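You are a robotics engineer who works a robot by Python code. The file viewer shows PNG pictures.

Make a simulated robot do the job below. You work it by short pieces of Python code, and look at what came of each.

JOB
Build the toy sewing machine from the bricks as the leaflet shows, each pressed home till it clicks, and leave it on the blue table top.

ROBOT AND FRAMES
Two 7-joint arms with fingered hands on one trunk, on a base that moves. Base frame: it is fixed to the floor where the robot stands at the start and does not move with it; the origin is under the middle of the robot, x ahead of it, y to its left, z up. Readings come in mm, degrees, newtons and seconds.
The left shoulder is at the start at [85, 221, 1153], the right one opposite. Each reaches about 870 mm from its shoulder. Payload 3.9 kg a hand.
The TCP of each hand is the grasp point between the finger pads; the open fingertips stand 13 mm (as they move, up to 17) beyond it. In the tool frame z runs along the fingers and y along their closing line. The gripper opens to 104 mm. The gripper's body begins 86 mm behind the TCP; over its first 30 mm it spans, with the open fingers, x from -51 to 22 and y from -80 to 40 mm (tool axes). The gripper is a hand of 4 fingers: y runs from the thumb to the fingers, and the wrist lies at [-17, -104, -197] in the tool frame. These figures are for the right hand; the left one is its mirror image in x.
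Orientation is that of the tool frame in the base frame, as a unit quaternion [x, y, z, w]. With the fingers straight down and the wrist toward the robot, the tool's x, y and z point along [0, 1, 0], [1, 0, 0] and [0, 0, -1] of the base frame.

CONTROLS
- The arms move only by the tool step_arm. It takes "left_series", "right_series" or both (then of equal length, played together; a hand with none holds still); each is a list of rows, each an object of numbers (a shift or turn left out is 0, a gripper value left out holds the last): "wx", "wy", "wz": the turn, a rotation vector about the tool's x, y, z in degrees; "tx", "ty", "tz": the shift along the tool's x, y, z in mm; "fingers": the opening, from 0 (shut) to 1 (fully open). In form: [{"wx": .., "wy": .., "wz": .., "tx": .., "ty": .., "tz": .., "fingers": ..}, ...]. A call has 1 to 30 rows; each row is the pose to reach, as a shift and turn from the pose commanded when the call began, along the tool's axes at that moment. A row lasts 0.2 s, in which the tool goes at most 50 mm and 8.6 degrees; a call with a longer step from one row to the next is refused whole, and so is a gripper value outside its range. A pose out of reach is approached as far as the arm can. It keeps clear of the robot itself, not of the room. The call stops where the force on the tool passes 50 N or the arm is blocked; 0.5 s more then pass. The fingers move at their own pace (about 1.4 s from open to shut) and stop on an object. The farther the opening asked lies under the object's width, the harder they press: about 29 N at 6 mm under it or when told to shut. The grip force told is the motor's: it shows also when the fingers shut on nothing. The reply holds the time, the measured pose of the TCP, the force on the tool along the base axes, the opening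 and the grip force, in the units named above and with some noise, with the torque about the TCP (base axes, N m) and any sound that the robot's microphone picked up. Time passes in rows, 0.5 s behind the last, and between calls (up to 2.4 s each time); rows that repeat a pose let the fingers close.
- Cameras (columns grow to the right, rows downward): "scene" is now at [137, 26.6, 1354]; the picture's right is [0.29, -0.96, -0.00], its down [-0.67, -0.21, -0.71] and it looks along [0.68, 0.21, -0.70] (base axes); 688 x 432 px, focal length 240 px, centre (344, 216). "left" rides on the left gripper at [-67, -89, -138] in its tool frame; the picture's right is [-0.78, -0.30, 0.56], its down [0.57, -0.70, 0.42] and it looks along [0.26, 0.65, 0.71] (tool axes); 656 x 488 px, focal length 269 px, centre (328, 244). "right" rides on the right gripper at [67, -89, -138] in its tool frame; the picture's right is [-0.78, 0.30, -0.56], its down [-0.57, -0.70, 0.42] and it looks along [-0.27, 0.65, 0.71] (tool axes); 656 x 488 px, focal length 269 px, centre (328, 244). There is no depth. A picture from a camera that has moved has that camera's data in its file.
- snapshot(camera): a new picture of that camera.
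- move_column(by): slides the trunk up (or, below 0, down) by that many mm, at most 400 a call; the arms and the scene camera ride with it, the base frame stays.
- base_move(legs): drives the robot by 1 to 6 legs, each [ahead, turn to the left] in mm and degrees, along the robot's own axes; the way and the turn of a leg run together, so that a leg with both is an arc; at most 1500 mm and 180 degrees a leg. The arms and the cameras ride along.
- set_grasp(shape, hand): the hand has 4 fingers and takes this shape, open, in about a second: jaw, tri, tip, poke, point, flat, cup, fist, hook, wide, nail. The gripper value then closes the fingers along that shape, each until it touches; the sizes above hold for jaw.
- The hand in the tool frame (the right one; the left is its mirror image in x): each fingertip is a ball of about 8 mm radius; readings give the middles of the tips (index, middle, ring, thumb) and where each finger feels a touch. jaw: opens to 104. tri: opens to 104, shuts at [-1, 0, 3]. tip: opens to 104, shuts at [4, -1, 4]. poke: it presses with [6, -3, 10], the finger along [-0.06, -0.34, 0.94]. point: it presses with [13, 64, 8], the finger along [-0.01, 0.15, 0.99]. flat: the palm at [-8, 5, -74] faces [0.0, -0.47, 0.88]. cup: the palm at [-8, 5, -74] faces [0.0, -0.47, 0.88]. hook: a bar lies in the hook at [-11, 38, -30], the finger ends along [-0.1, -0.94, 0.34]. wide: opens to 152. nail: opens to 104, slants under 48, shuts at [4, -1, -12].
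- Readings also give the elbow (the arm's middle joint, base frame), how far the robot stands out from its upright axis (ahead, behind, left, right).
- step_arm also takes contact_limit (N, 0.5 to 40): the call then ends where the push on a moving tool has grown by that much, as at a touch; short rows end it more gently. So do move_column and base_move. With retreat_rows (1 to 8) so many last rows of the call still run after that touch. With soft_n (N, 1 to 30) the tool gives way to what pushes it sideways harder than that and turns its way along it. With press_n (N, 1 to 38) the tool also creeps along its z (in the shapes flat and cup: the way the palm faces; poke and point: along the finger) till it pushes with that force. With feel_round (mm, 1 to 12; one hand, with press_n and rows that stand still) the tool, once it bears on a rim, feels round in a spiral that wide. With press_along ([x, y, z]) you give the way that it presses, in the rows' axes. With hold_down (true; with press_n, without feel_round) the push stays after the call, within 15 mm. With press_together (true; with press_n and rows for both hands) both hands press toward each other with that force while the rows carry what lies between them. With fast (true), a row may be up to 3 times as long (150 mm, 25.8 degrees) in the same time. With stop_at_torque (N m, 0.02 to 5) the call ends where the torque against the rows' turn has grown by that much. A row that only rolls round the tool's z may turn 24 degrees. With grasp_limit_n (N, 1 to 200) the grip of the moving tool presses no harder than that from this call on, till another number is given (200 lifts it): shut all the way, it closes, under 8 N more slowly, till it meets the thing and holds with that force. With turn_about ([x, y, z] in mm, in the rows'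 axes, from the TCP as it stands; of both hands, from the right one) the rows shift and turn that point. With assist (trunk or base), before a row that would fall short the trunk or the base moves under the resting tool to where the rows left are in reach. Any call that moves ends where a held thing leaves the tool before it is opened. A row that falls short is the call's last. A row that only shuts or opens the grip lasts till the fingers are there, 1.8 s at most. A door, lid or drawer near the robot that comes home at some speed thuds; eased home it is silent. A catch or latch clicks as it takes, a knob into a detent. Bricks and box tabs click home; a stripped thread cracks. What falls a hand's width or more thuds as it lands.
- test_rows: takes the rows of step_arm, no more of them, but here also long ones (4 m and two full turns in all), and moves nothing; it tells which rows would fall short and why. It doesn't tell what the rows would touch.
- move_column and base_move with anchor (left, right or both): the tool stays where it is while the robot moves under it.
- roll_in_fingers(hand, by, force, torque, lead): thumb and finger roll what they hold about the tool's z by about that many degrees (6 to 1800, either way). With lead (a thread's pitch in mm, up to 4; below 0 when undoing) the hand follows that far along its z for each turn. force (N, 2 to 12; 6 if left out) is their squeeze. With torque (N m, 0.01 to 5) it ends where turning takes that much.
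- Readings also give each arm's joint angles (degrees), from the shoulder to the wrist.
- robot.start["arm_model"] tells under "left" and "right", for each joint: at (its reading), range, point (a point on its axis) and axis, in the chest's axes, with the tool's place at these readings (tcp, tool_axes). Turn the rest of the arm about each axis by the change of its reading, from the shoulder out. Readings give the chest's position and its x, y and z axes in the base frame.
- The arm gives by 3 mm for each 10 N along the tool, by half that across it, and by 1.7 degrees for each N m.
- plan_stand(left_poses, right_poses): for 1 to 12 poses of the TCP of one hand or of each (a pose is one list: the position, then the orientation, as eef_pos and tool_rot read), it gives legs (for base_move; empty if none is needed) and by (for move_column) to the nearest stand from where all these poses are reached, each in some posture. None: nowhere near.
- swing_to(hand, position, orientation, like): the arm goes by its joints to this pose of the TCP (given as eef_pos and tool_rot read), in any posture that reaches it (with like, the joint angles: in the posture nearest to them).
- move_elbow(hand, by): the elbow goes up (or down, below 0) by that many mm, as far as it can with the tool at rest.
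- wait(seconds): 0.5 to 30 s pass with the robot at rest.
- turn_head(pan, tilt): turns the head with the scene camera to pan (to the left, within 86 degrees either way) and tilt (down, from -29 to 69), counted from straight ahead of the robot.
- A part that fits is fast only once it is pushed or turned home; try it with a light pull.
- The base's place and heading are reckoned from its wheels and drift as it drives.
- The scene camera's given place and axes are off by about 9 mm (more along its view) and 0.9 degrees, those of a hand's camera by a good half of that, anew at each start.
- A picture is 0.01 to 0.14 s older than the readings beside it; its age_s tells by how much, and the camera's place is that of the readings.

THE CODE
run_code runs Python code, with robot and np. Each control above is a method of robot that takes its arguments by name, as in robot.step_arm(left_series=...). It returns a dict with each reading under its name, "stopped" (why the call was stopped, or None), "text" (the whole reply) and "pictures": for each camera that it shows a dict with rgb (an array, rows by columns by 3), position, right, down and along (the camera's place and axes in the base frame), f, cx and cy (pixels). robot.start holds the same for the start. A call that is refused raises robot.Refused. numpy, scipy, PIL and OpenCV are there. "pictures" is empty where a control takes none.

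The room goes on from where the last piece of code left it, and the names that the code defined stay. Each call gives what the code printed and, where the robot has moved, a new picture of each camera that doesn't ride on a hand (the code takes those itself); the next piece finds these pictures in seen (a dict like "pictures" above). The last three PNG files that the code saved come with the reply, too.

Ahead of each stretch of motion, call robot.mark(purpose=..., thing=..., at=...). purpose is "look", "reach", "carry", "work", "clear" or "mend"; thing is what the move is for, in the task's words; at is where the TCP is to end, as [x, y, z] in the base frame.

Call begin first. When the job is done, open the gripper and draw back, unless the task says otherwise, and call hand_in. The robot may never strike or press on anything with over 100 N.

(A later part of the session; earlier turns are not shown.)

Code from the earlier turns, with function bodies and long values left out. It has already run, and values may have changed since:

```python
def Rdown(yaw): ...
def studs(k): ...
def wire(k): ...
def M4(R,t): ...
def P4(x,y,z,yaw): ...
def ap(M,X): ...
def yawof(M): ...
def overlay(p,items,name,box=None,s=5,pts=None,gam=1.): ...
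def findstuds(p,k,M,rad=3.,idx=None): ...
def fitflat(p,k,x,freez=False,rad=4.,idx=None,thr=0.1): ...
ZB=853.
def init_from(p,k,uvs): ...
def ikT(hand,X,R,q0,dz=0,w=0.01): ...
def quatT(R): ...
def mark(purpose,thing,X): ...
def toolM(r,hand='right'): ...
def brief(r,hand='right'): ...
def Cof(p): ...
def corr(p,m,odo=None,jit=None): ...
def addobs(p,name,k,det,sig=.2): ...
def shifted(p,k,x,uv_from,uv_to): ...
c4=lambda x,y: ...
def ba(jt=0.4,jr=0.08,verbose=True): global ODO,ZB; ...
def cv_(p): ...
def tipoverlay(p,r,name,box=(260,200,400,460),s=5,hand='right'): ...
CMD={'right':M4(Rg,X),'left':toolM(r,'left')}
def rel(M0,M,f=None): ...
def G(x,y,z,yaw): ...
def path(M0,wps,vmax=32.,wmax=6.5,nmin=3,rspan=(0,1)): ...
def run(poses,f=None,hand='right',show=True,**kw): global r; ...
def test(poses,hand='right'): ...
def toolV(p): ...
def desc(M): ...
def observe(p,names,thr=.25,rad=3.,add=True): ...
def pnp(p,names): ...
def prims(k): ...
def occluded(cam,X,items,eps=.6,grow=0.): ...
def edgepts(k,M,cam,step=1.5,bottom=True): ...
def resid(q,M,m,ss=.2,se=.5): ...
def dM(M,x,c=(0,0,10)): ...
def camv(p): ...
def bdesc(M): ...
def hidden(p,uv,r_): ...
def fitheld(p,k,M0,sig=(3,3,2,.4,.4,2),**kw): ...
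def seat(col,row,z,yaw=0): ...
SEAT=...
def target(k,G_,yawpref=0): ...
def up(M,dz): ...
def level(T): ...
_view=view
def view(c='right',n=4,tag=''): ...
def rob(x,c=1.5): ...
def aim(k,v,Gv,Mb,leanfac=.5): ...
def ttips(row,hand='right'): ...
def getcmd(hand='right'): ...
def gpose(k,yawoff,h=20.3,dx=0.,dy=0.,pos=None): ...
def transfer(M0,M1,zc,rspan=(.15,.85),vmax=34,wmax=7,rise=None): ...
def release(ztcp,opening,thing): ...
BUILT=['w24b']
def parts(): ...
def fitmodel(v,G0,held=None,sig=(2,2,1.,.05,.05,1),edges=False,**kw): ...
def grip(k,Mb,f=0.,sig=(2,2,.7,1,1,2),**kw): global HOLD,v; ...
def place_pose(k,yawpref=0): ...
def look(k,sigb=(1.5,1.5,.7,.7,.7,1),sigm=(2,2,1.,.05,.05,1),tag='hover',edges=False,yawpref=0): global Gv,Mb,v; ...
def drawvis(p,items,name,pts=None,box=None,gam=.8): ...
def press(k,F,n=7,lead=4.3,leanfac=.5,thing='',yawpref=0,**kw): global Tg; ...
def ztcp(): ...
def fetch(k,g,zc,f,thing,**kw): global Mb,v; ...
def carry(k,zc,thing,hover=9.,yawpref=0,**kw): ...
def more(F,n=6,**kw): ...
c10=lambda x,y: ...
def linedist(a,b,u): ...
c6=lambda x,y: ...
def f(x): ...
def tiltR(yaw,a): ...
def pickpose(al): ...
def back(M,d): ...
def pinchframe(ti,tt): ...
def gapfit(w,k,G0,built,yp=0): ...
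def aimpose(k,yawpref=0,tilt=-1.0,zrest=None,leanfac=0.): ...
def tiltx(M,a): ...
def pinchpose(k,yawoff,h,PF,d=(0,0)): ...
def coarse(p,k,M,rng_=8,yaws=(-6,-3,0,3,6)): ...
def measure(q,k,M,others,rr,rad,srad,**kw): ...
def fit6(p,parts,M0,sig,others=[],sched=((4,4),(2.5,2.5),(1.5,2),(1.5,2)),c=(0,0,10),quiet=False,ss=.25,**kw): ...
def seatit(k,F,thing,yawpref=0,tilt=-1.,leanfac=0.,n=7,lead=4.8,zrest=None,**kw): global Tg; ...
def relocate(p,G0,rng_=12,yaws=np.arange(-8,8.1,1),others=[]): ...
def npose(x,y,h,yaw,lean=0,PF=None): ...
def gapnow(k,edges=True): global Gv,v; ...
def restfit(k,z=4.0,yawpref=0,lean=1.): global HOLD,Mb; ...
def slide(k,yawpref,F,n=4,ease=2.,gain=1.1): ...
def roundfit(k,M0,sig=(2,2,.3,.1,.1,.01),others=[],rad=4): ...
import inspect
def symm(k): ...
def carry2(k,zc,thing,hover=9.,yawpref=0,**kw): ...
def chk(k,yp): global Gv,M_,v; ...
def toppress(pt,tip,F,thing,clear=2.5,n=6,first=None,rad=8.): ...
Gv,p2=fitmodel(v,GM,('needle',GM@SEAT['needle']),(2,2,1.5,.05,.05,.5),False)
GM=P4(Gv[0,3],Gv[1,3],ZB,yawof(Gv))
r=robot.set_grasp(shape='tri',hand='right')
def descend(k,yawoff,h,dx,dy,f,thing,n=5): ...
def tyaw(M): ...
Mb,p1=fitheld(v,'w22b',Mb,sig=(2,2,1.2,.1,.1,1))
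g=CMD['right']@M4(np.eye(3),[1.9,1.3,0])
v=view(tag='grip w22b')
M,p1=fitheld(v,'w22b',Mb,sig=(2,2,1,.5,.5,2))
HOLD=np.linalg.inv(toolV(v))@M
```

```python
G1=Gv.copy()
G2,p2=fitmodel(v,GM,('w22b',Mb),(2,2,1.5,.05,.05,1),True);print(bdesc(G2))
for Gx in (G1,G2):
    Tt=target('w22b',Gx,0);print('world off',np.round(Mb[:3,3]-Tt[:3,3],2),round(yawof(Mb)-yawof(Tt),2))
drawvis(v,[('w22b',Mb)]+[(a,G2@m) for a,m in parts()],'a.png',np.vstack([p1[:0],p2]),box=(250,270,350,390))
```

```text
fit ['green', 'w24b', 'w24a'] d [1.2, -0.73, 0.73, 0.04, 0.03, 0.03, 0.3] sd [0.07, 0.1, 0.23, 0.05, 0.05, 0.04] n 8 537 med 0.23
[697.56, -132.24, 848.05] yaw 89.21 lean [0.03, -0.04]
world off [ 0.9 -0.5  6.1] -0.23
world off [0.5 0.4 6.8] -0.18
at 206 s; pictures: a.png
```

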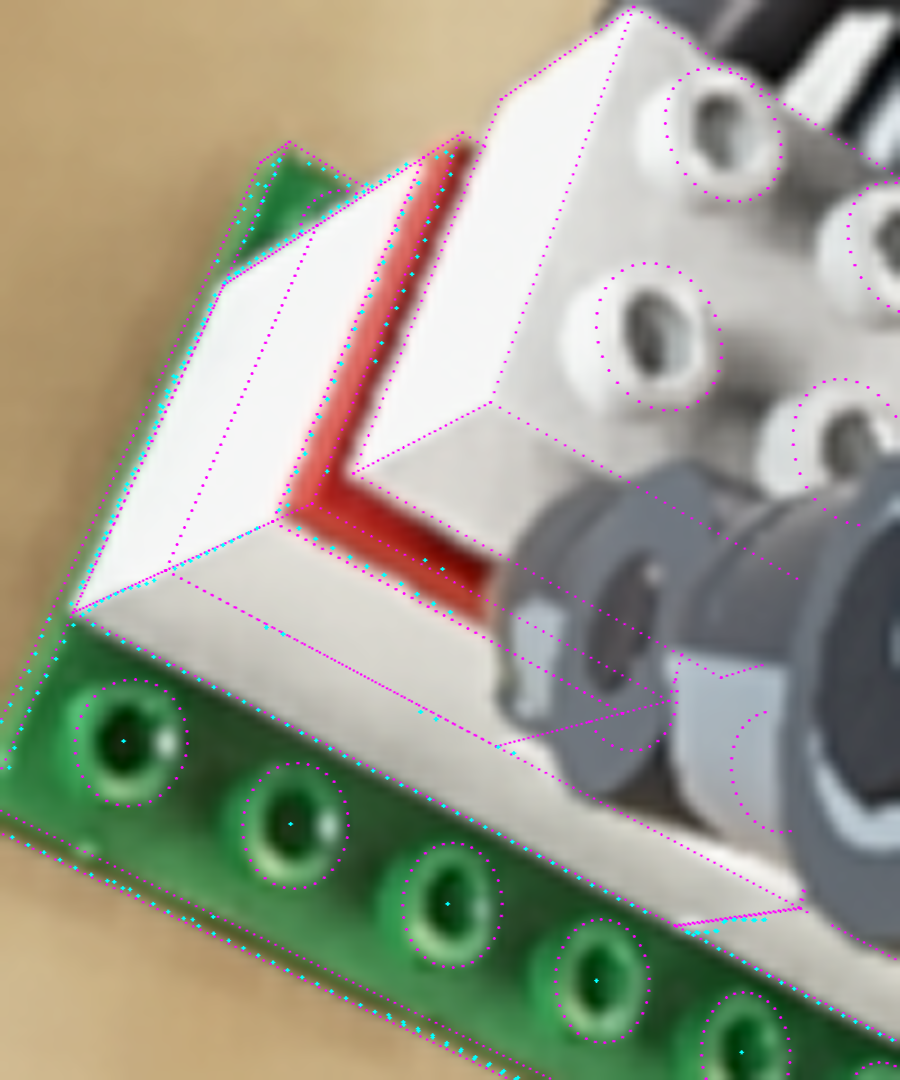

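```python
Gv=G1.copy();Gv[:3,3]=(G1[:3,3]+G2[:3,3])/2
ok=seatit('w22b',20,'white 2x2 brick',yawpref=0,tilt=-1.,zrest=7.2,n=8);print(ok)
gapnow('w22b')
```

```text
aim [696.43, -83.08, 919.31] yaw -2.69 tilt [-1.0, 0.0]
t 208.7 stop None | tcp [696.4 -82.8 919.4] yaw -2.88 z [0.2 0.5] F [-0.6 -1.1 19.5] M [-0.02, -0.02, -0.06] open 21.2 gf 29.1 q [  33.   24.  -38.  116.   12. -100.   55.]
   tips [[8.3, 18.6, 4.0], [-10.5, 20.4, 1.9], [-30.3, -4.5, -65.2], [-0.5, -21.9, 2.7]]
   > right_touch: [[7.9, 14.7, 4.1], [-10.9, 14.4, 3.0], -, [-0.4, -17.2, 3.4]]
   > right joints allow a turn about the tool's z of: [20.0, -240.0]
cmd [696.72, -83.38, 908.03] yaw -2.69 tilt [-0.99, 0.03]
False
[696.58, -84.14, 919.36] yaw -2.97 tilt [0.14, 0.36]
  fit ['green', 'w24b', 'w24a'] d [-0.25, -1.24, -1.07, 0.05, 0.02, -0.01, 0.37] sd [0.09, 0.09, 0.22, 0.05, 0.05, 0.05] n 9 453 med 0.22
model [697.13, -133.03, 847.28] yaw 89.25 lean [0.03, -0.04]
if on studs [-0.01, 0.0, 1.13] yaw 0.34 lean [-1.42, -0.2]
at 209 s; pictures: scene, a.png, b.png
```

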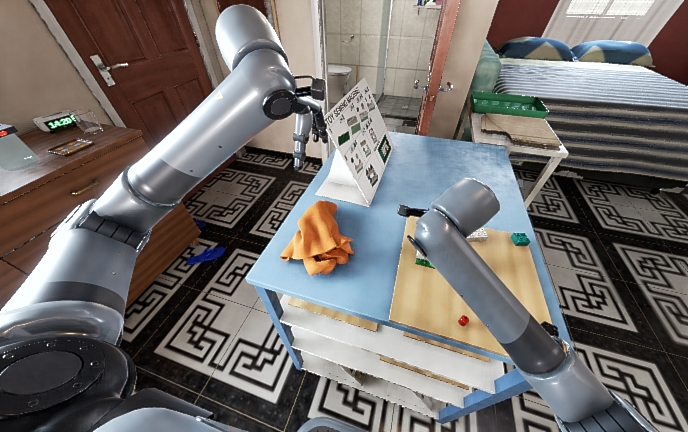

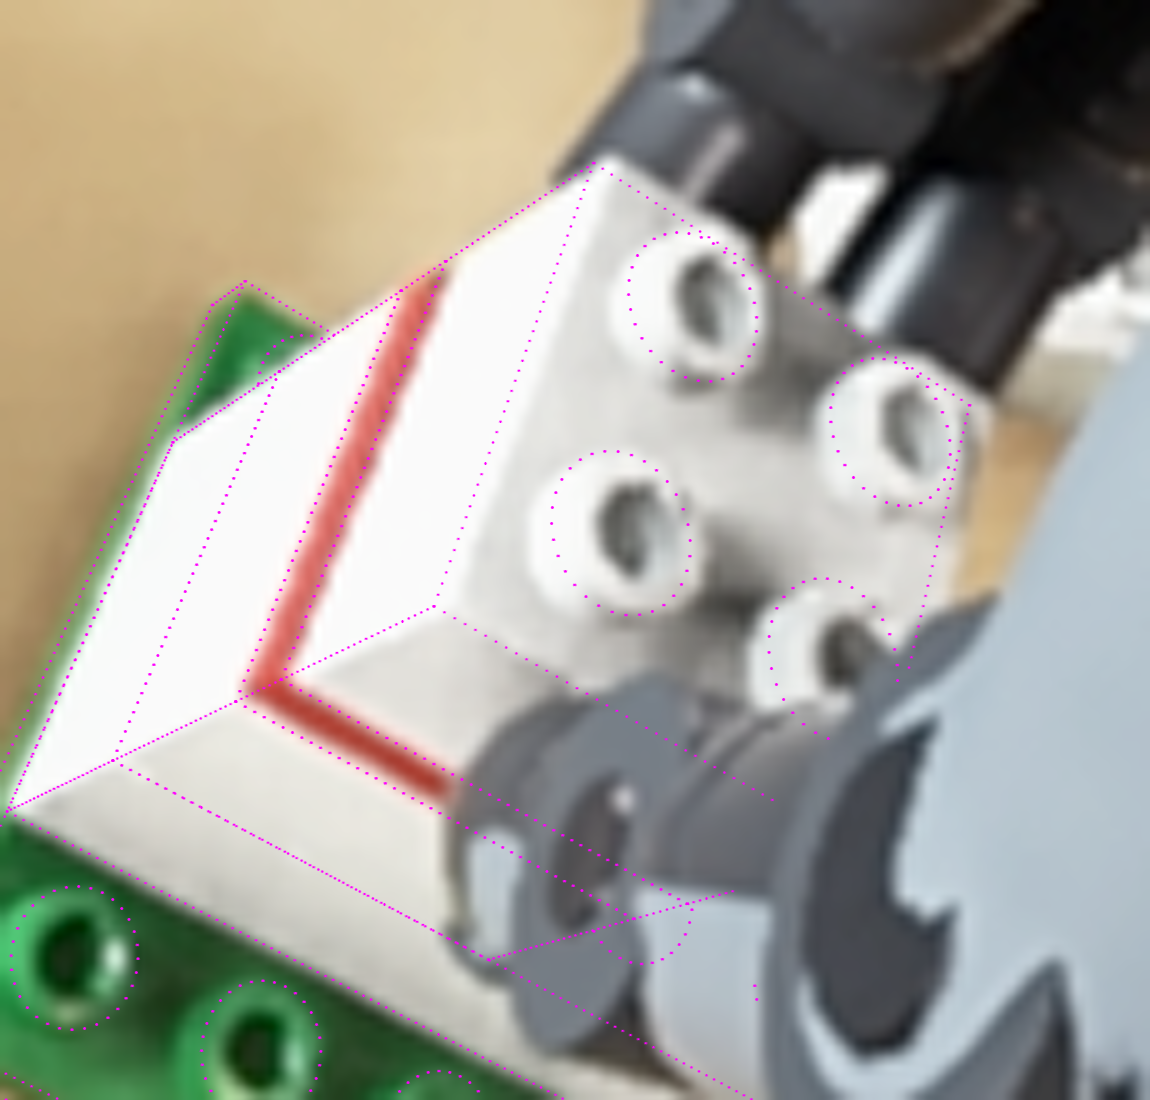

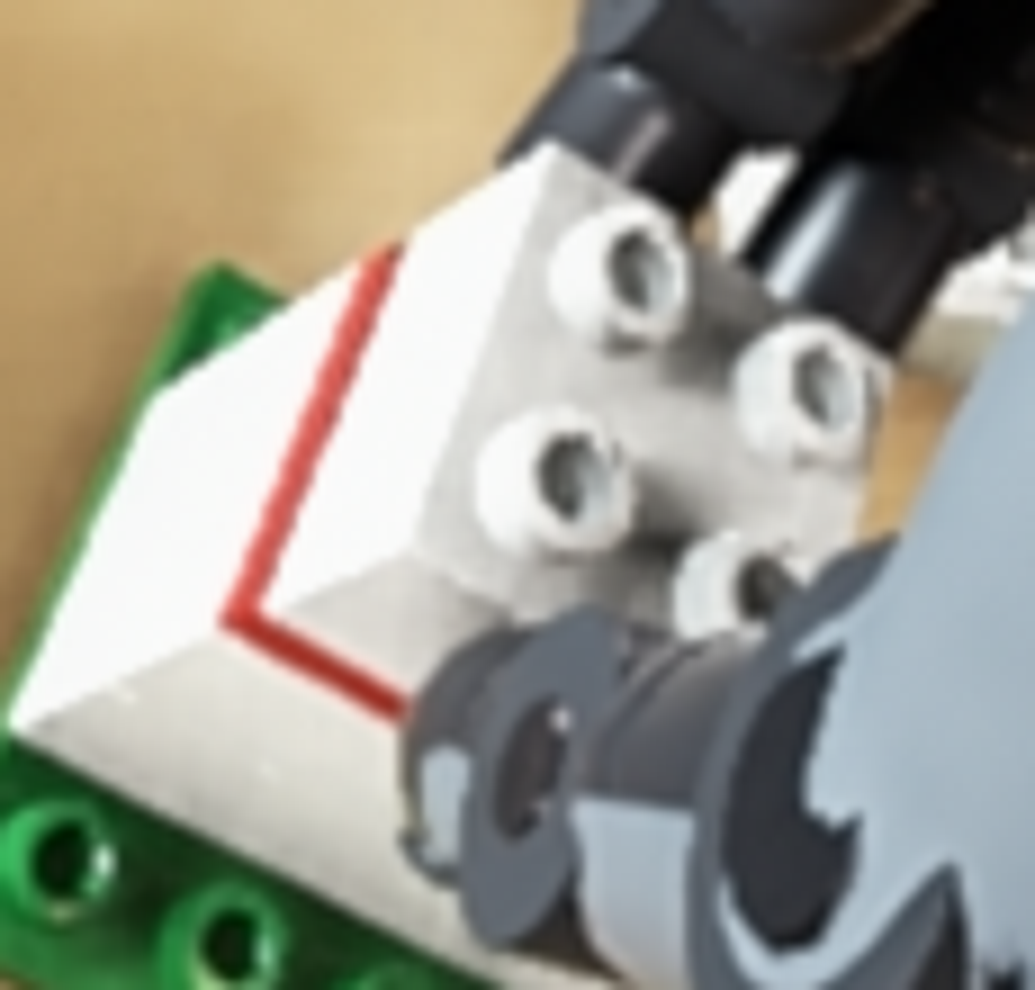

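```python
c=CMD['right'];g=dM(c,np.r_[0,0.1,0,-1.0,0,0],(0,0,12));print(desc(g))
run([g]*6,press_n=24);CMD['right']=getcmd();print(desc(CMD['right']),'click' in r['text'])
gapnow('w22b')
```

```text
[696.72, -83.07, 908.02] yaw -2.71 tilt [-0.99, -0.97]
t 210.1 stop None | tcp [696.4 -82.6 919.1] yaw -2.72 z [ 0.1 -0.6] F [-0.1 -1.8 23.4] M [-0.03, -0.04, -0.04] open 21.3 gf 28.9 q [  34.   24.  -39.  116.   12. -101.   55.]
   tips [[8.3, 18.6, 4.0], [-10.5, 20.4, 1.9], [-30.3, -4.5, -65.2], [-0.5, -21.9, 2.7]]
   > right_touch: [[8.7, 15.5, 4.0], [-10.7, 15.4, 3.0], -, [-1.3, -17.0, 3.6]]
   > right joints allow a turn about the tool's z of: [20.0, -240.0]
[696.66, -83.34, 905.21] yaw -2.73 tilt [-1.01, -1.03] False
[697.22, -83.24, 918.82] yaw -2.84 tilt [0.23, -0.69]
  fit ['green', 'w24b', 'w24a'] d [0.75, 0.65, -0.19, 0.07, 0.03, 0.01, 0.3] sd [0.09, 0.09, 0.23, 0.04, 0.05, 0.04] n 8 476 med 0.17
model [697.87, -132.31, 847.03] yaw 89.26 lean [0.05, -0.11]
if on studs [-0.02, 0.02, 1.81] yaw 0.31 lean [-0.67, 1.05]
at 210 s; pictures: scene, a.png, b.png
```

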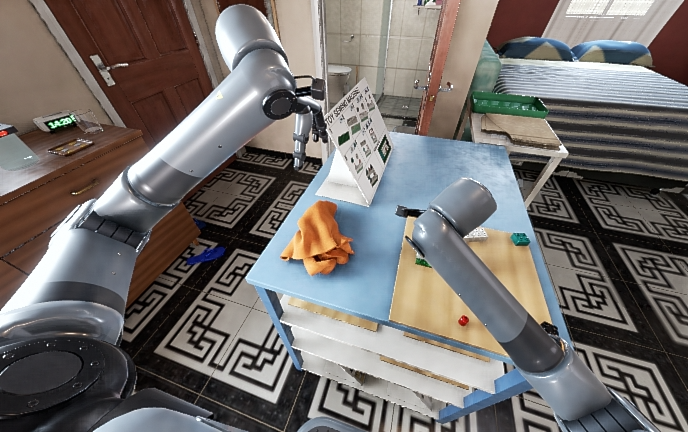

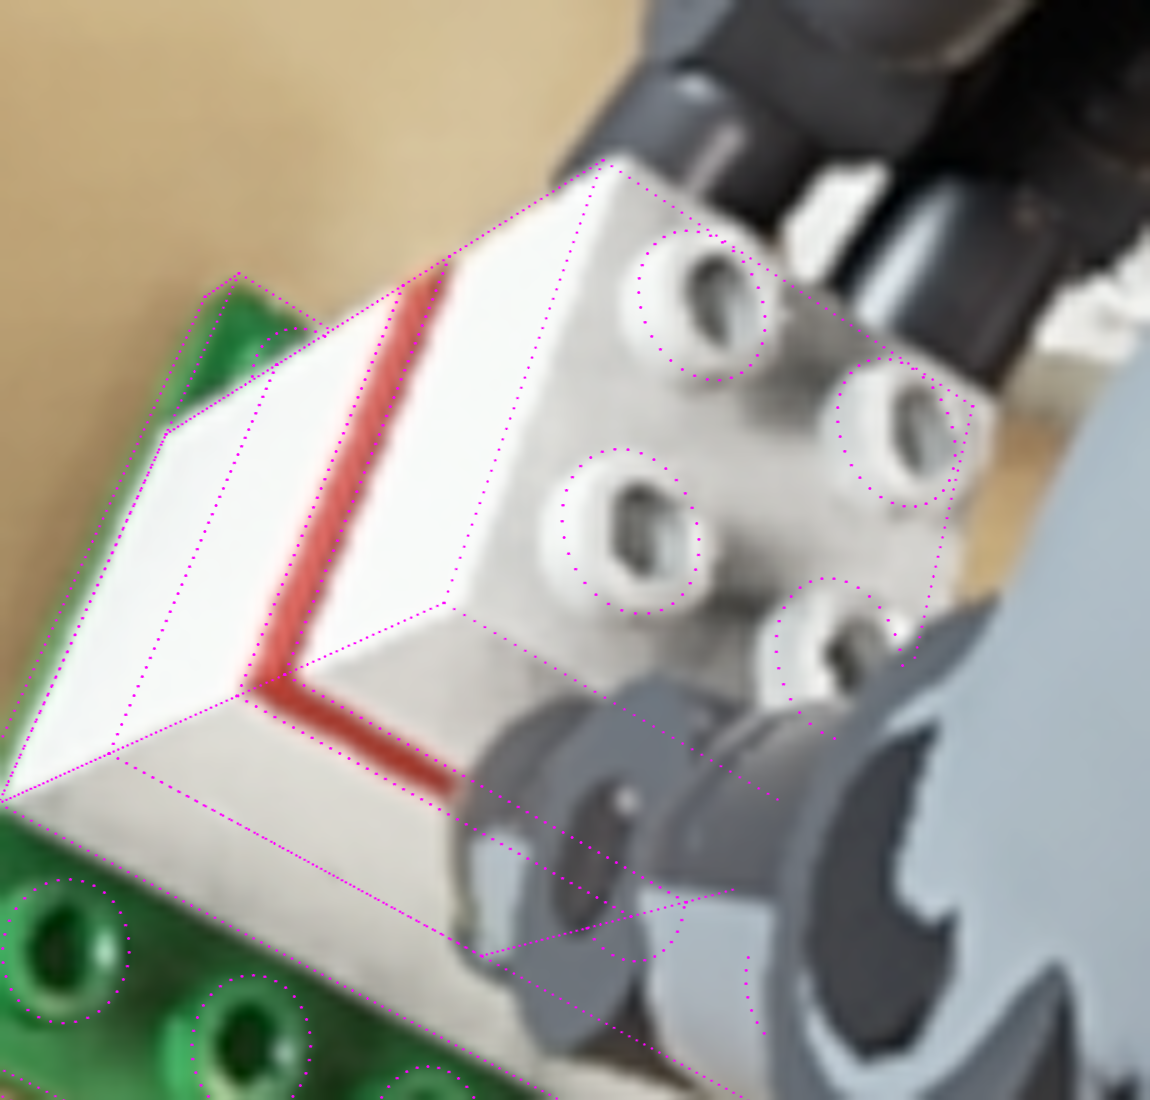

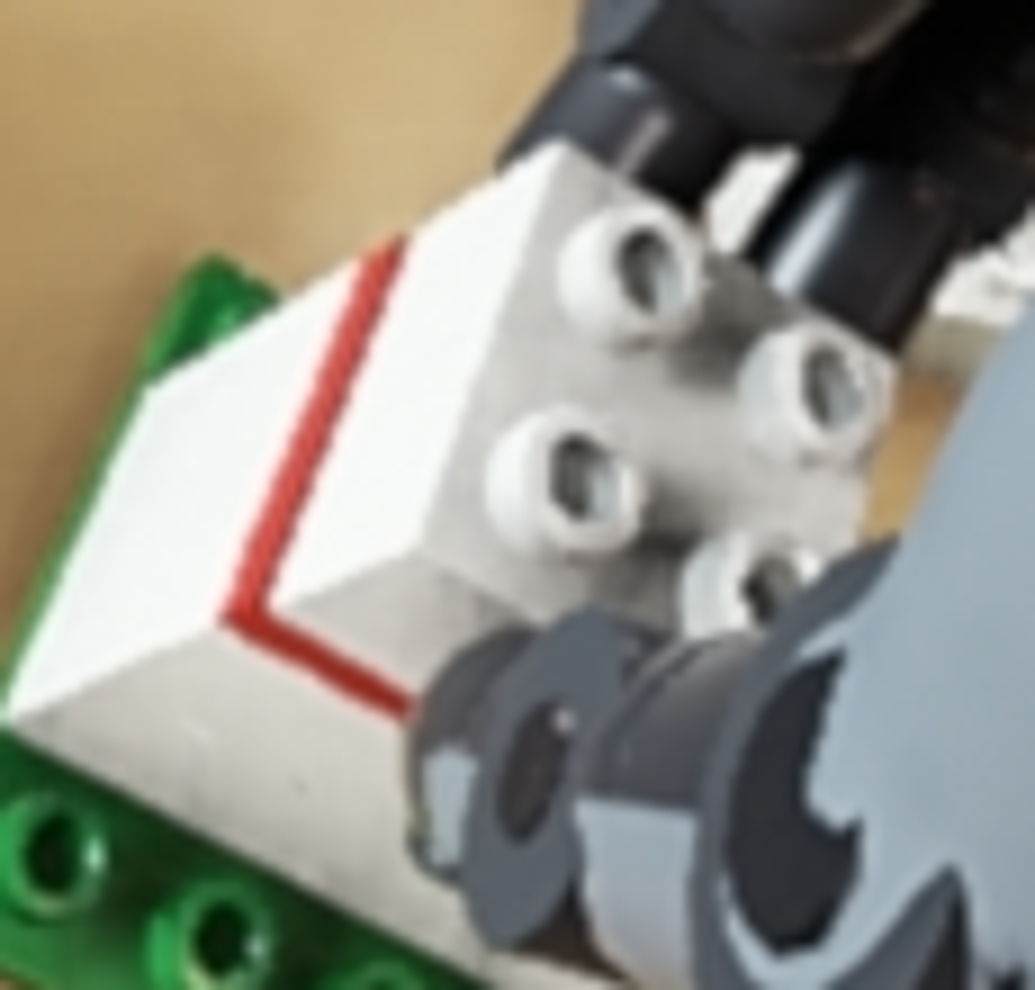

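```python
c=CMD['right'];g=dM(c,np.r_[0.2,0.3,0,0.3,0.3,0],(0,0,12));print(desc(g))
run([g]*5,press_n=28);CMD['right']=getcmd();print(desc(CMD['right']),'click' in r['text'])
gapnow('w22b')
```

```text
[696.92, -83.11, 905.21] yaw -2.73 tilt [-1.31, -0.73]
t 211.3 stop None | tcp [697.1 -83.6 917.8] yaw -2.97 z [-0.1 -0.3] F [ 1.8 -2.2 27.1] M [-0.03, -0.11, -0.02] open 21.6 gf 28.3 q [  33.   24.  -38.  116.   12. -101.   55.]
   tips [[8.3, 18.6, 4.0], [-10.5, 20.4, 1.9], [-30.3, -4.5, -65.2], [-2.5, -22.5, 3.6]]
   > right_touch: [[7.4, 14.3, 4.8], [-11.0, 15.5, 3.0], -, [-0.7, -17.5, 2.2]]
   > right joints allow a turn about the tool's z of: [30.0, -240.0]
[696.93, -83.22, 902.15] yaw -2.71 tilt [-1.31, -0.72] False
[697.02, -83.03, 917.25] yaw -2.96 tilt [-0.07, -0.45]
  fit ['green', 'w24b', 'w24a'] d [-0.52, 0.06, -0.36, 0.06, 0.04, 0.02, 0.31] sd [0.09, 0.09, 0.21, 0.04, 0.05, 0.04] n 9 467 med 0.15
model [697.33, -132.2, 846.62] yaw 89.28 lean [0.09, -0.17]
if on studs [-0.02, 0.02, 1.57] yaw 0.37 lean [-0.44, 0.75]
at 211 s; pictures: scene, a.png, b.png
```

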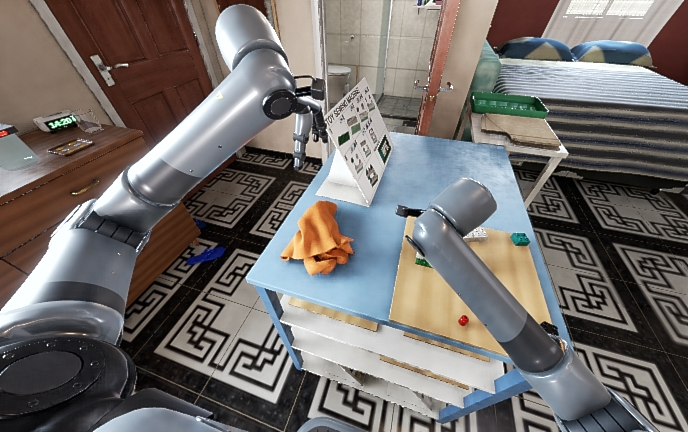

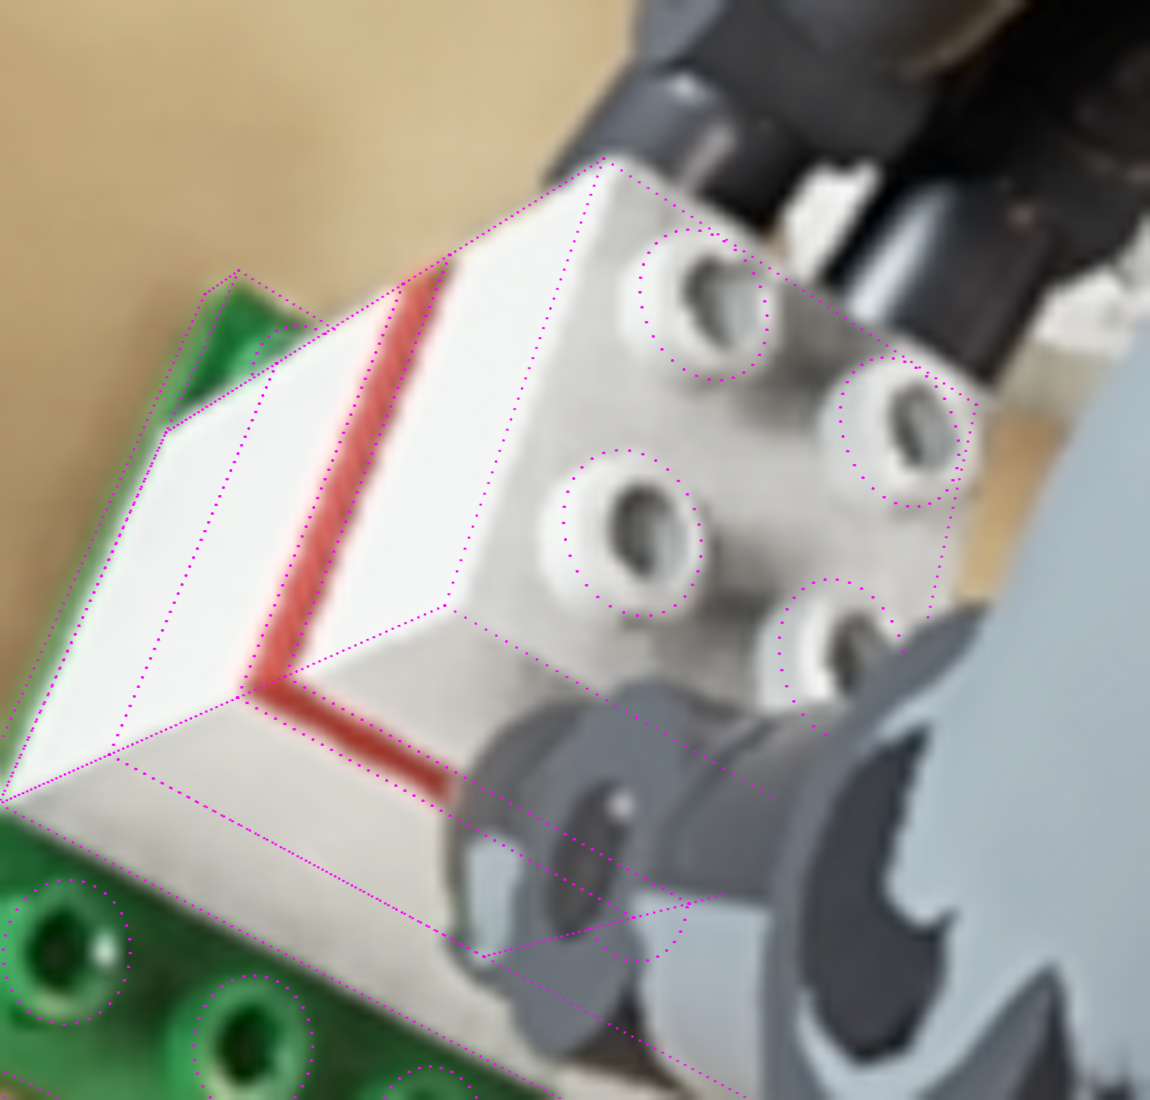

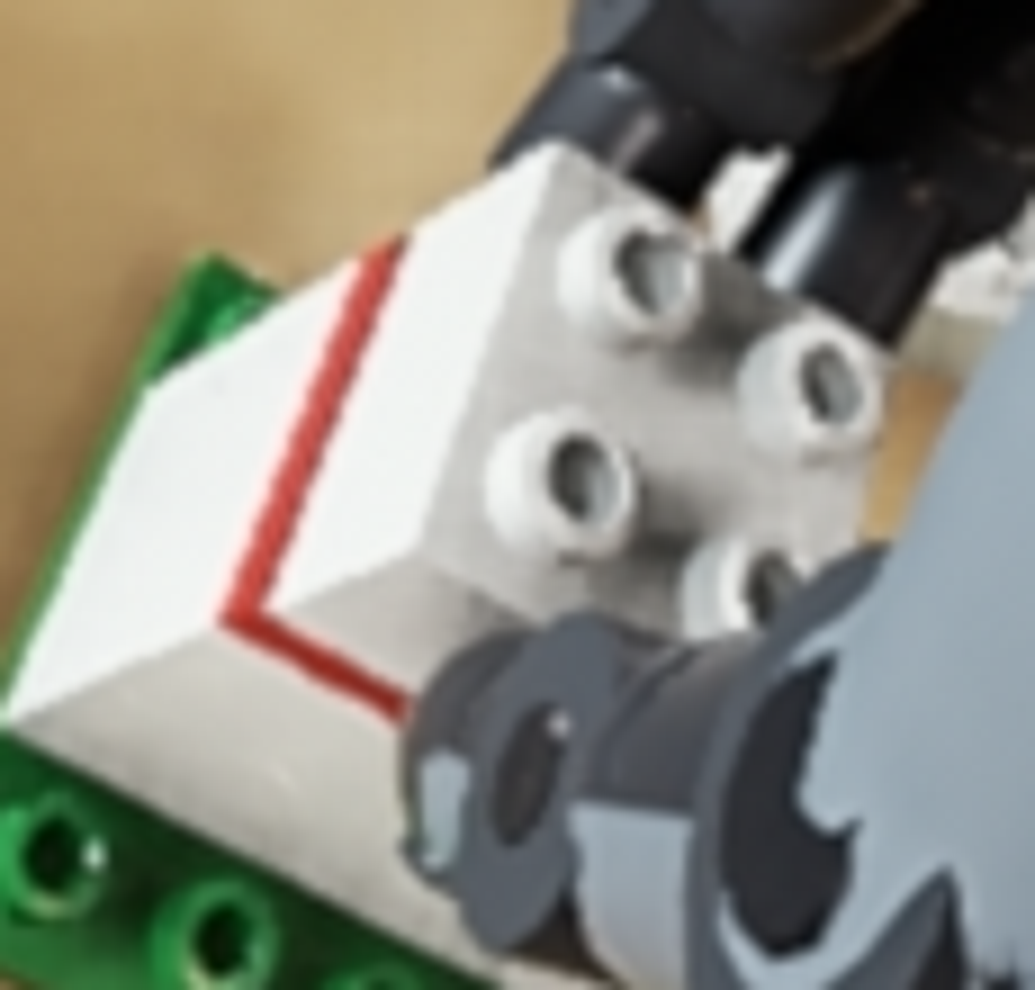

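```python
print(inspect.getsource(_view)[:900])
v=view(n=8,tag='w22b 27N')
Gv,_=fit6(v,parts(),P4(Gv[0,3],Gv[1,3],Gv[2,3],yawof(Gv)),(2,2,2,.2,.2,.5),others=[('w22b',Gv@SEAT['w22b'])],c=SEAT['w22b'][:3,3],useedges=True,sched=((3,3),(2,2.5),(1.5,2)));print('model',bdesc(Gv))
Tt=target('w22b',Gv,0)
for z in (1.,4.):
    M0=up(Tt,1.5);d=M0[:3,3]-cv_(v)['position'];M0[:3,3]+=d*(Tt[2,3]+z-M0[2,3])/d[2]
    M_,p1=fitheld(v,'w22b',M0,sig=(3,3,3,3,3,2),sched=((2,2.5),(1.5,2),(1.5,2)),c=(0,0,0))
    print(z,'in seat',bdesc(np.linalg.inv(Tt)@M_),'in tool',bdesc(np.linalg.inv(toolV(v))@M_))
print('HOLD',bdesc(HOLD))
drawvis(v,[('w22b',M_)]+[(a,Gv@m) for a,m in parts()],'a.png',p1,box=(270,250,390,360))
```

```text
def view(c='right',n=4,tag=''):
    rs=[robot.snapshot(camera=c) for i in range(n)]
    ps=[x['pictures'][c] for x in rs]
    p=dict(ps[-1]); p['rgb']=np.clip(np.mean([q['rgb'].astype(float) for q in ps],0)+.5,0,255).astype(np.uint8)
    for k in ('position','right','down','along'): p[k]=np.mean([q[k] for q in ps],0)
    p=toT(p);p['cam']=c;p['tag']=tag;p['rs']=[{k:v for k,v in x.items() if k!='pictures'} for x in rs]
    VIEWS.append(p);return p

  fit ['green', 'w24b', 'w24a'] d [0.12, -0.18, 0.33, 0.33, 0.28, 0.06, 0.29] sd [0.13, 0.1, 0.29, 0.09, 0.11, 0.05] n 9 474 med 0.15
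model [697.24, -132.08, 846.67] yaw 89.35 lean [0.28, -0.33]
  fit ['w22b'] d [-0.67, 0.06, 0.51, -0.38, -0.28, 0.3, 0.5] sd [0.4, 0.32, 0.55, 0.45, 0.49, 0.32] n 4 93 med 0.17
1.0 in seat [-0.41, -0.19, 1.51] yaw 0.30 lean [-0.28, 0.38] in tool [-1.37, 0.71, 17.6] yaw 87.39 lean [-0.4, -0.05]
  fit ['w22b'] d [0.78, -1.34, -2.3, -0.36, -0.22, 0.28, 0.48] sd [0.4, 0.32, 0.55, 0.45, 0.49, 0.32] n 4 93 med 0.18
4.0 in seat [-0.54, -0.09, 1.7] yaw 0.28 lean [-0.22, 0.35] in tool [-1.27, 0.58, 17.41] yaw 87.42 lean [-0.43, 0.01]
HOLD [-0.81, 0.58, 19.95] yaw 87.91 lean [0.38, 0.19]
at 211 s; pictures: a.png
```

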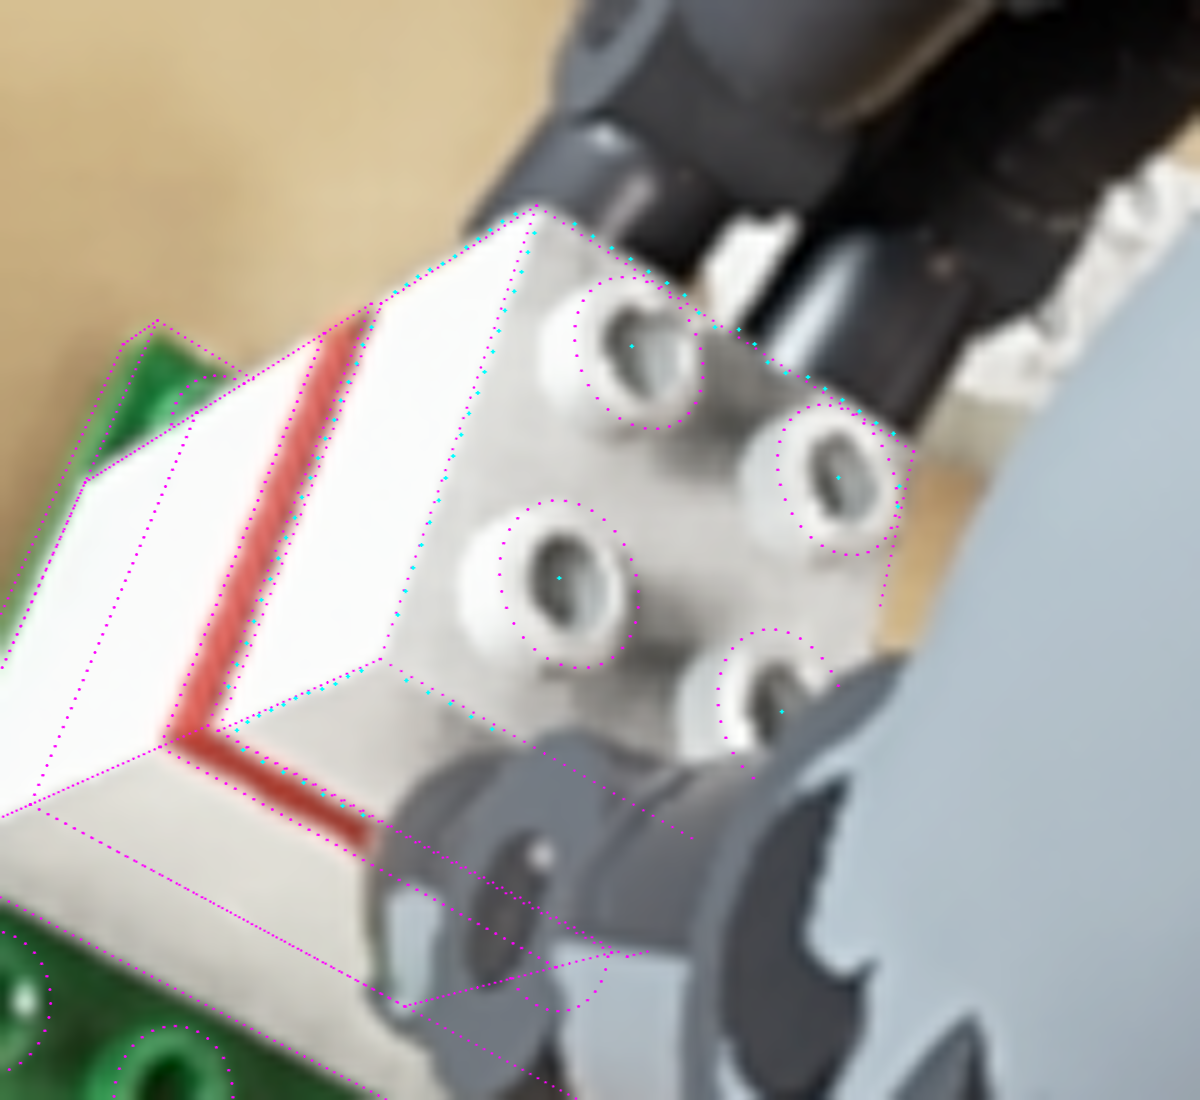

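```python
c=CMD['right'];b=G(696.6,-83.2,918.,-2.72);a=M4(c[:3,:3],(c[:3,3]+b[:3,3])/2);b=M4(c[:3,:3],b[:3,3]);b=dM(b,np.r_[0,0,0,.6,-.9,0],(0,0,12));print(desc(b))
mark('clear','white 2x2 brick',b[:3,3]);run([a,b,b],[0,0,.42])
v=view(tag='w22b released')
Gv,_=fit6(v,parts(),P4(Gv[0,3],Gv[1,3],ZB,yawof(Gv)),(2,2,1.5,.05,.05,1.5),others=[('w22b',Gv@SEAT['w22b'])],c=SEAT['w22b'][:3,3],useedges=True,sched=((4,4),(2,2.5),(1.5,2)));print('model',bdesc(Gv))
Tt=target('w22b',Gv,0)
M_,p1=fitheld(v,'w22b',up(Tt,1.5),sig=(3,3,3,3,3,2),sched=((2,2.5),(1.5,2),(1.5,2)),c=(0,0,0));print('in seat',bdesc(np.linalg.inv(Tt)@M_))
drawvis(v,[('w22b',Tt)]+[(a,Gv@m) for a,m in parts()],'a.png',p1,box=(250,250,390,380))
```

```text
[696.41, -83.33, 918.0] yaw -2.70 tilt [-0.41, -0.12]
t 213.2 stop None | tcp [696.  -82.6 917.1] yaw -2.81 z [-0.5  0.1] F [ 0.1 -0.1 -0.1] M [-0.02, -0.02, 0.01] open 45.0 gf 0.2 q [  33.   24.  -38.  116.   12. -101.   55.]
   tips [[8.8, 29.3, 3.4], [-10.8, 29.9, 2.3], [-30.5, -6.8, -55.1], [-0.1, -30.9, 2.7]]
   > right joints allow a turn about the tool's z of: [20.0, -240.0]
  fit ['green', 'w24b', 'w24a'] d [0.45, -0.78, -0.09, 0.03, 0.03, -0.39, 0.31] sd [0.1, 0.1, 0.25, 0.05, 0.05, 0.05] n 5 428 med 0.36
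model [697.34, -132.83, 847.21] yaw 88.96 lean [0.03, -0.03]
  fit ['w22b'] d [-0.08, -0.48, 0.33, -0.47, -0.34, 0.51, 0.61] sd [0.43, 0.36, 0.65, 0.46, 0.46, 0.31] n 3 103 med 0.17
in seat [-0.07, -0.48, 1.83] yaw 0.51 lean [-0.35, 0.47]
at 213 s; pictures: scene, a.png
```

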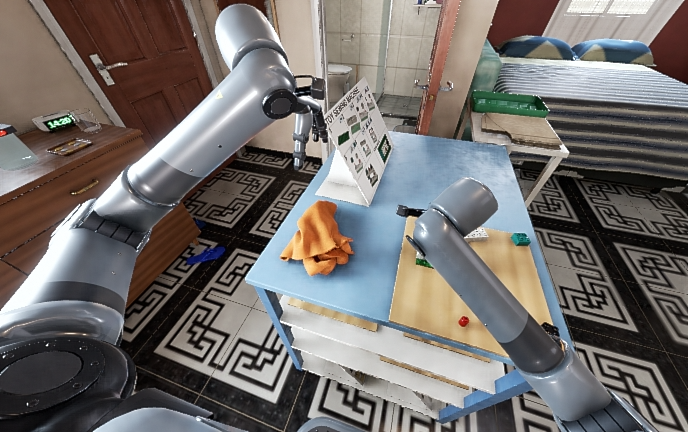

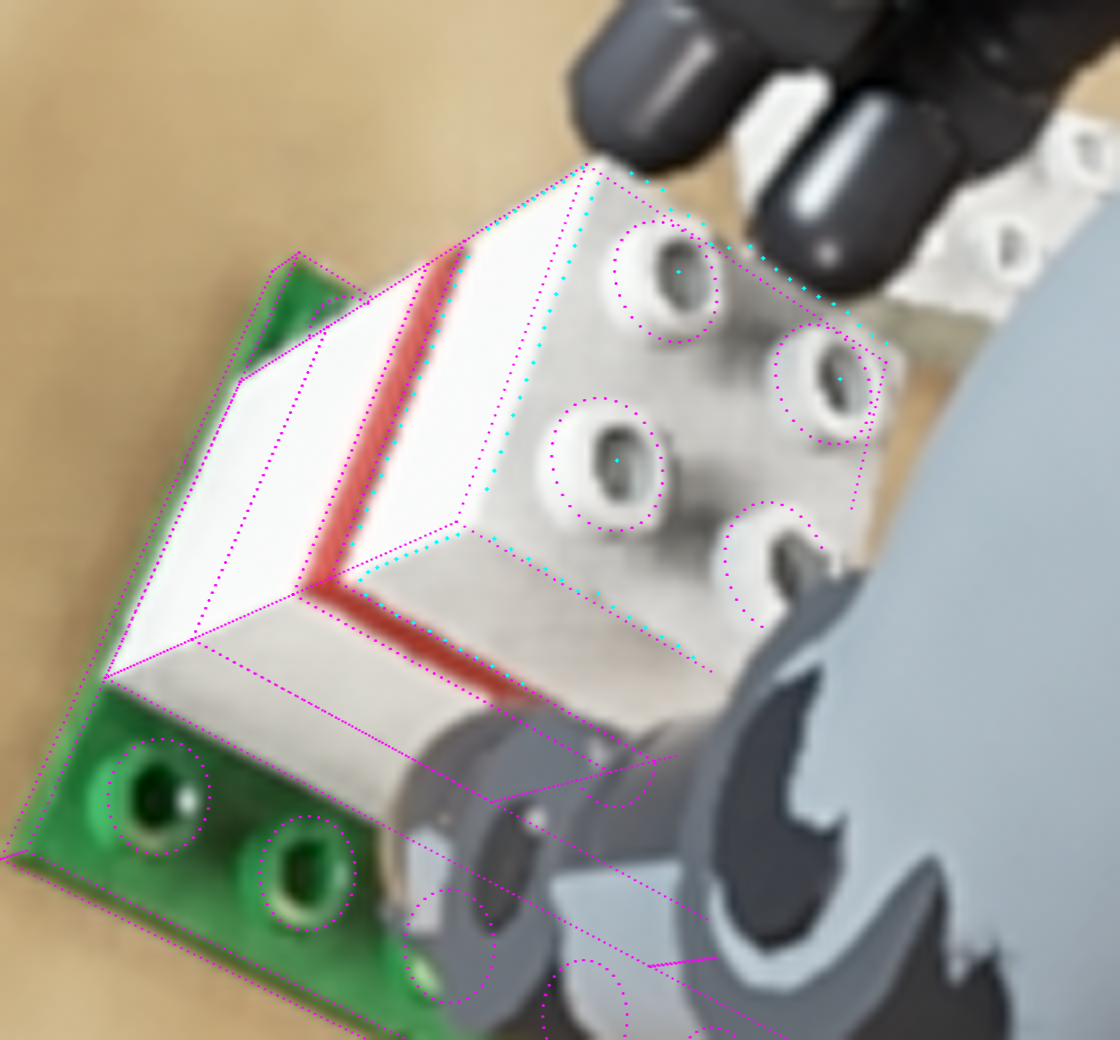

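```python
GM=P4(Gv[0,3],Gv[1,3],ZB,yawof(Gv))
ok=toppress(Tt[:3,3]+[0,0,24.7],[8.8,29.3,3.4],30,'white 2x2 brick',clear=2.,n=8);print(ok)
gapnow('w22b')
```

```text
[[696.4, -83.3, 925.3], [696.1, -83.4, 934.6], [684.2, -87.1, 939.6], [673.8, -90.3, 939.1], [667.8, -92.1, 937.6]]
t 216.4 stop None | tcp [669.  -91.3 928.9] yaw -2.9 z [2.5 0.9] F [-1.6 -4.2 28.7] M [0.28, -0.86, -0.07] open 44.2 gf 0.1 q [  29.   26.  -38.  124.    9. -102.   56.]
   tips [[8.8, 28.2, 3.1], [-11.3, 28.8, 4.4], [-30.0, -6.9, -55.0], [-0.1, -30.9, 2.7]]
   > right_touch: [[12.3, 30.2, 12.3], [-7.5, 26.6, 11.8], -, -]
   > right joints allow a turn about the tool's z of: [20.0, -250.0]
   > heard: click
cmd [668.34, -91.9, 911.39] yaw -2.69 tilt [-0.37, -0.12]
True
[667.48, -91.22, 929.18] yaw -3.03 tilt [2.51, 0.8]
  fit ['green', 'w24b', 'w24a'] d [-0.48, 1.02, -0.89, 0.01, 0.05, -0.26, 0.32] sd [0.16, 0.1, 0.3, 0.05, 0.05, 0.11] n 5 460 med 0.31
model [696.6, -131.8, 846.31] yaw 88.70 lean [0.09, -0.04]
if on studs [0.01, -0.01, 0.15] yaw 0.05 lean [0.53, -0.75]
at 216 s; pictures: scene, a.png, b.png
```

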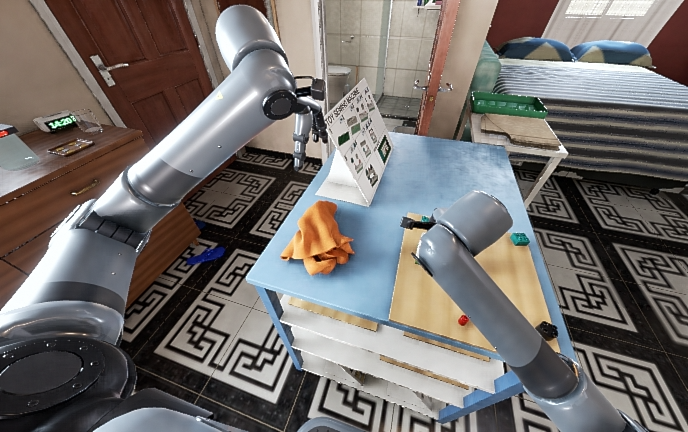

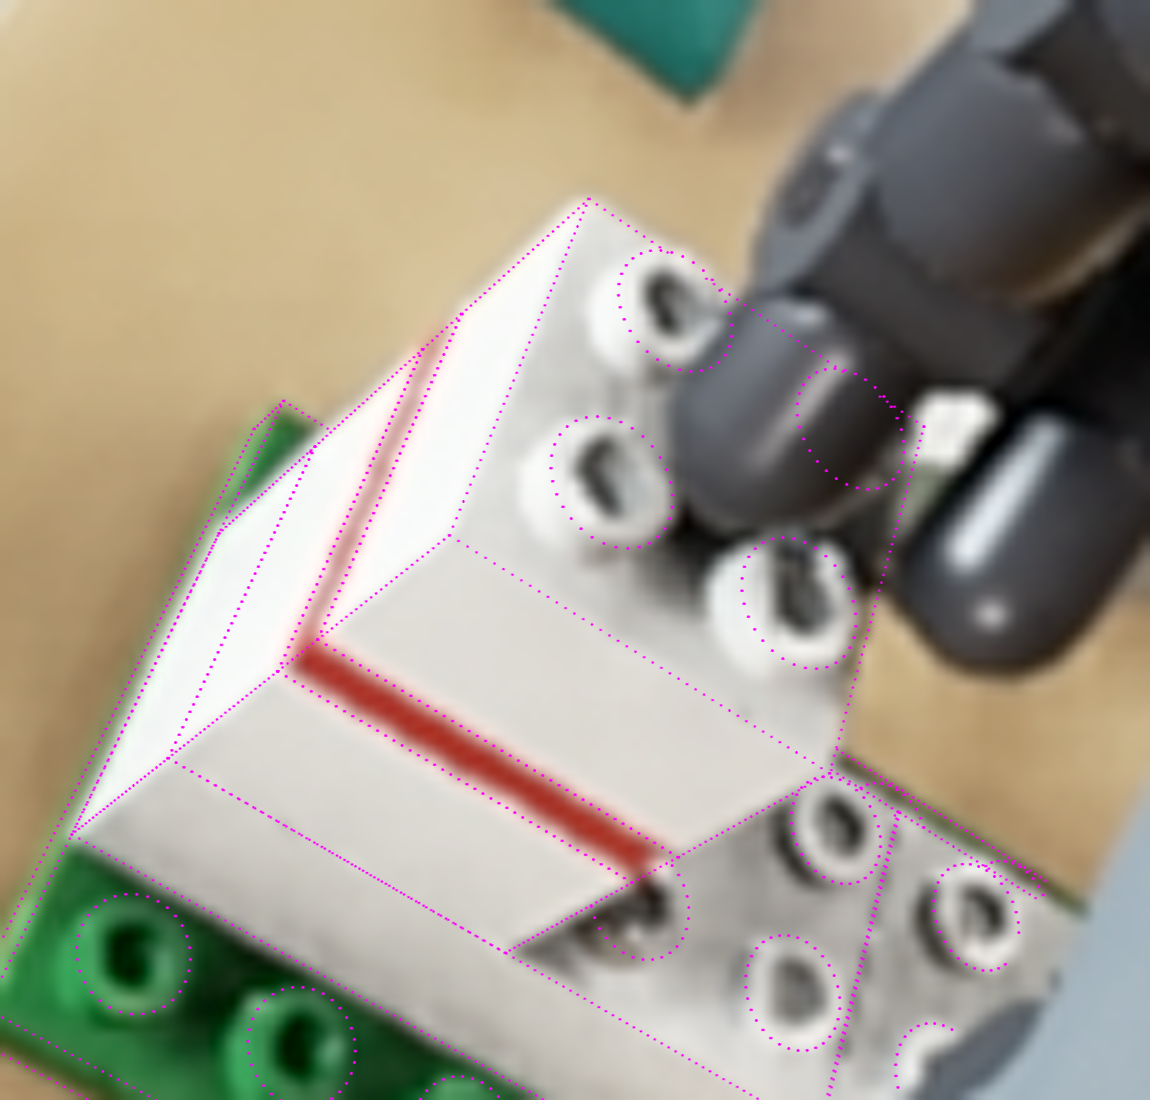

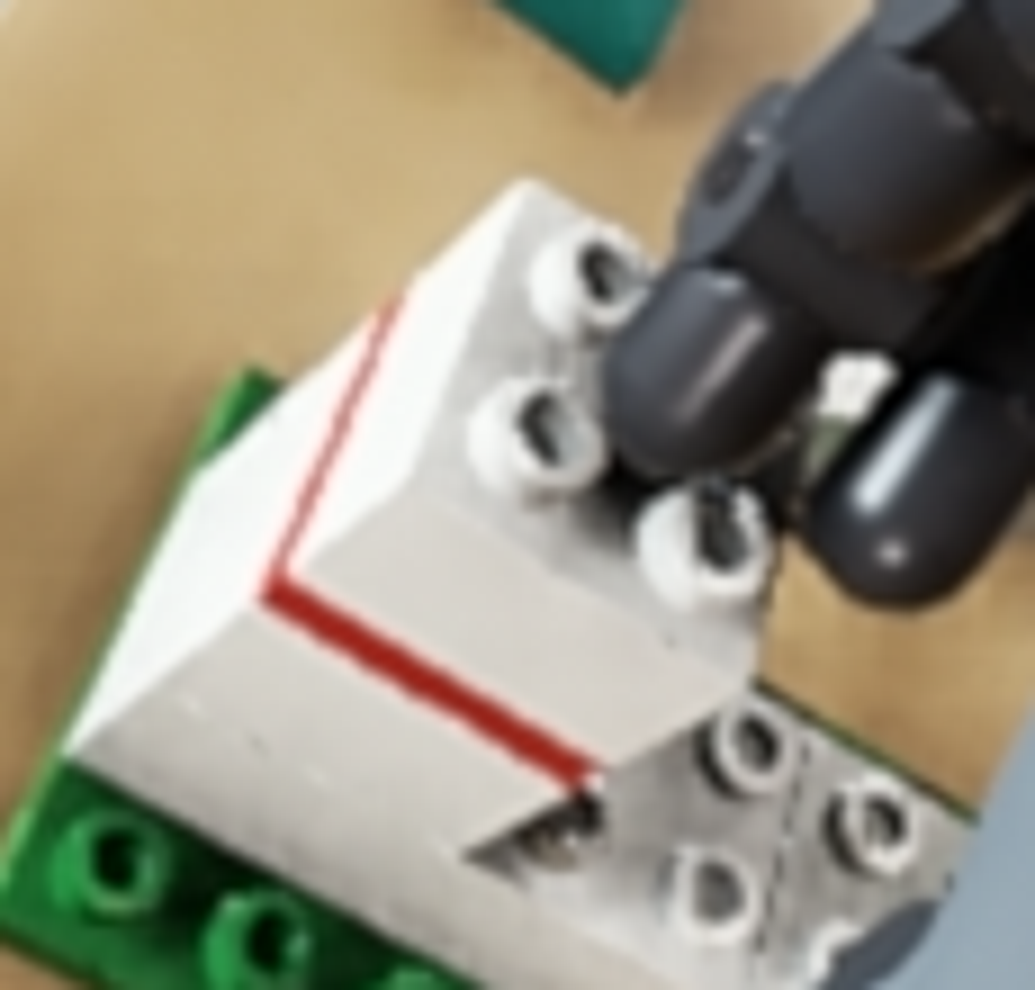

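```python
BUILT.append('w22b');GM=P4(Gv[0,3],Gv[1,3],ZB,yawof(Gv))
g=gpose('teal',0,h=19.5,dx=3.5,dy=-.3)
fetch('teal',g,946,.44,'teal 2x2 brick',rise=27)
```

```text
16 every row is in reach
t 220.0 stop None | tcp [ 823.5 -330.3  866.4] yaw 16.18 z [-0.2  0. ] F [-0.1 -0.8 -0.2] M [0.01, 0.04, -0.04] open 46.1 gf 0.1 q [ 31.  38. -12.  87.  43. -72.   2.]
   tips [[10.3, 31.0, 4.3], [-11.8, 31.1, 3.7], [-30.0, -6.9, -55.0], [-0.1, -30.9, 2.7]]
   > right joints allow a turn about the tool's z of: [130.0, -70.0]
[822.81, -330.79, 865.09] yaw 16.18 tilt [0.1, -0.01]
  fit ['teal'] d [0.42, -1.44, -1.27, -0.03, 0.02, -0.34, 0.4] sd [0.3, 0.12, 0.42, 0.1, 0.1, 0.31] n 3 98 med 0.16
[825.12, -334.63, 846.05] yaw 15.91 lean [0.02, 0.03]
in tool [-4.32, 1.11, 19.05] yaw 90.28 lean [-0.01, 0.12]
at 220 s; pictures: scene, a.png
```

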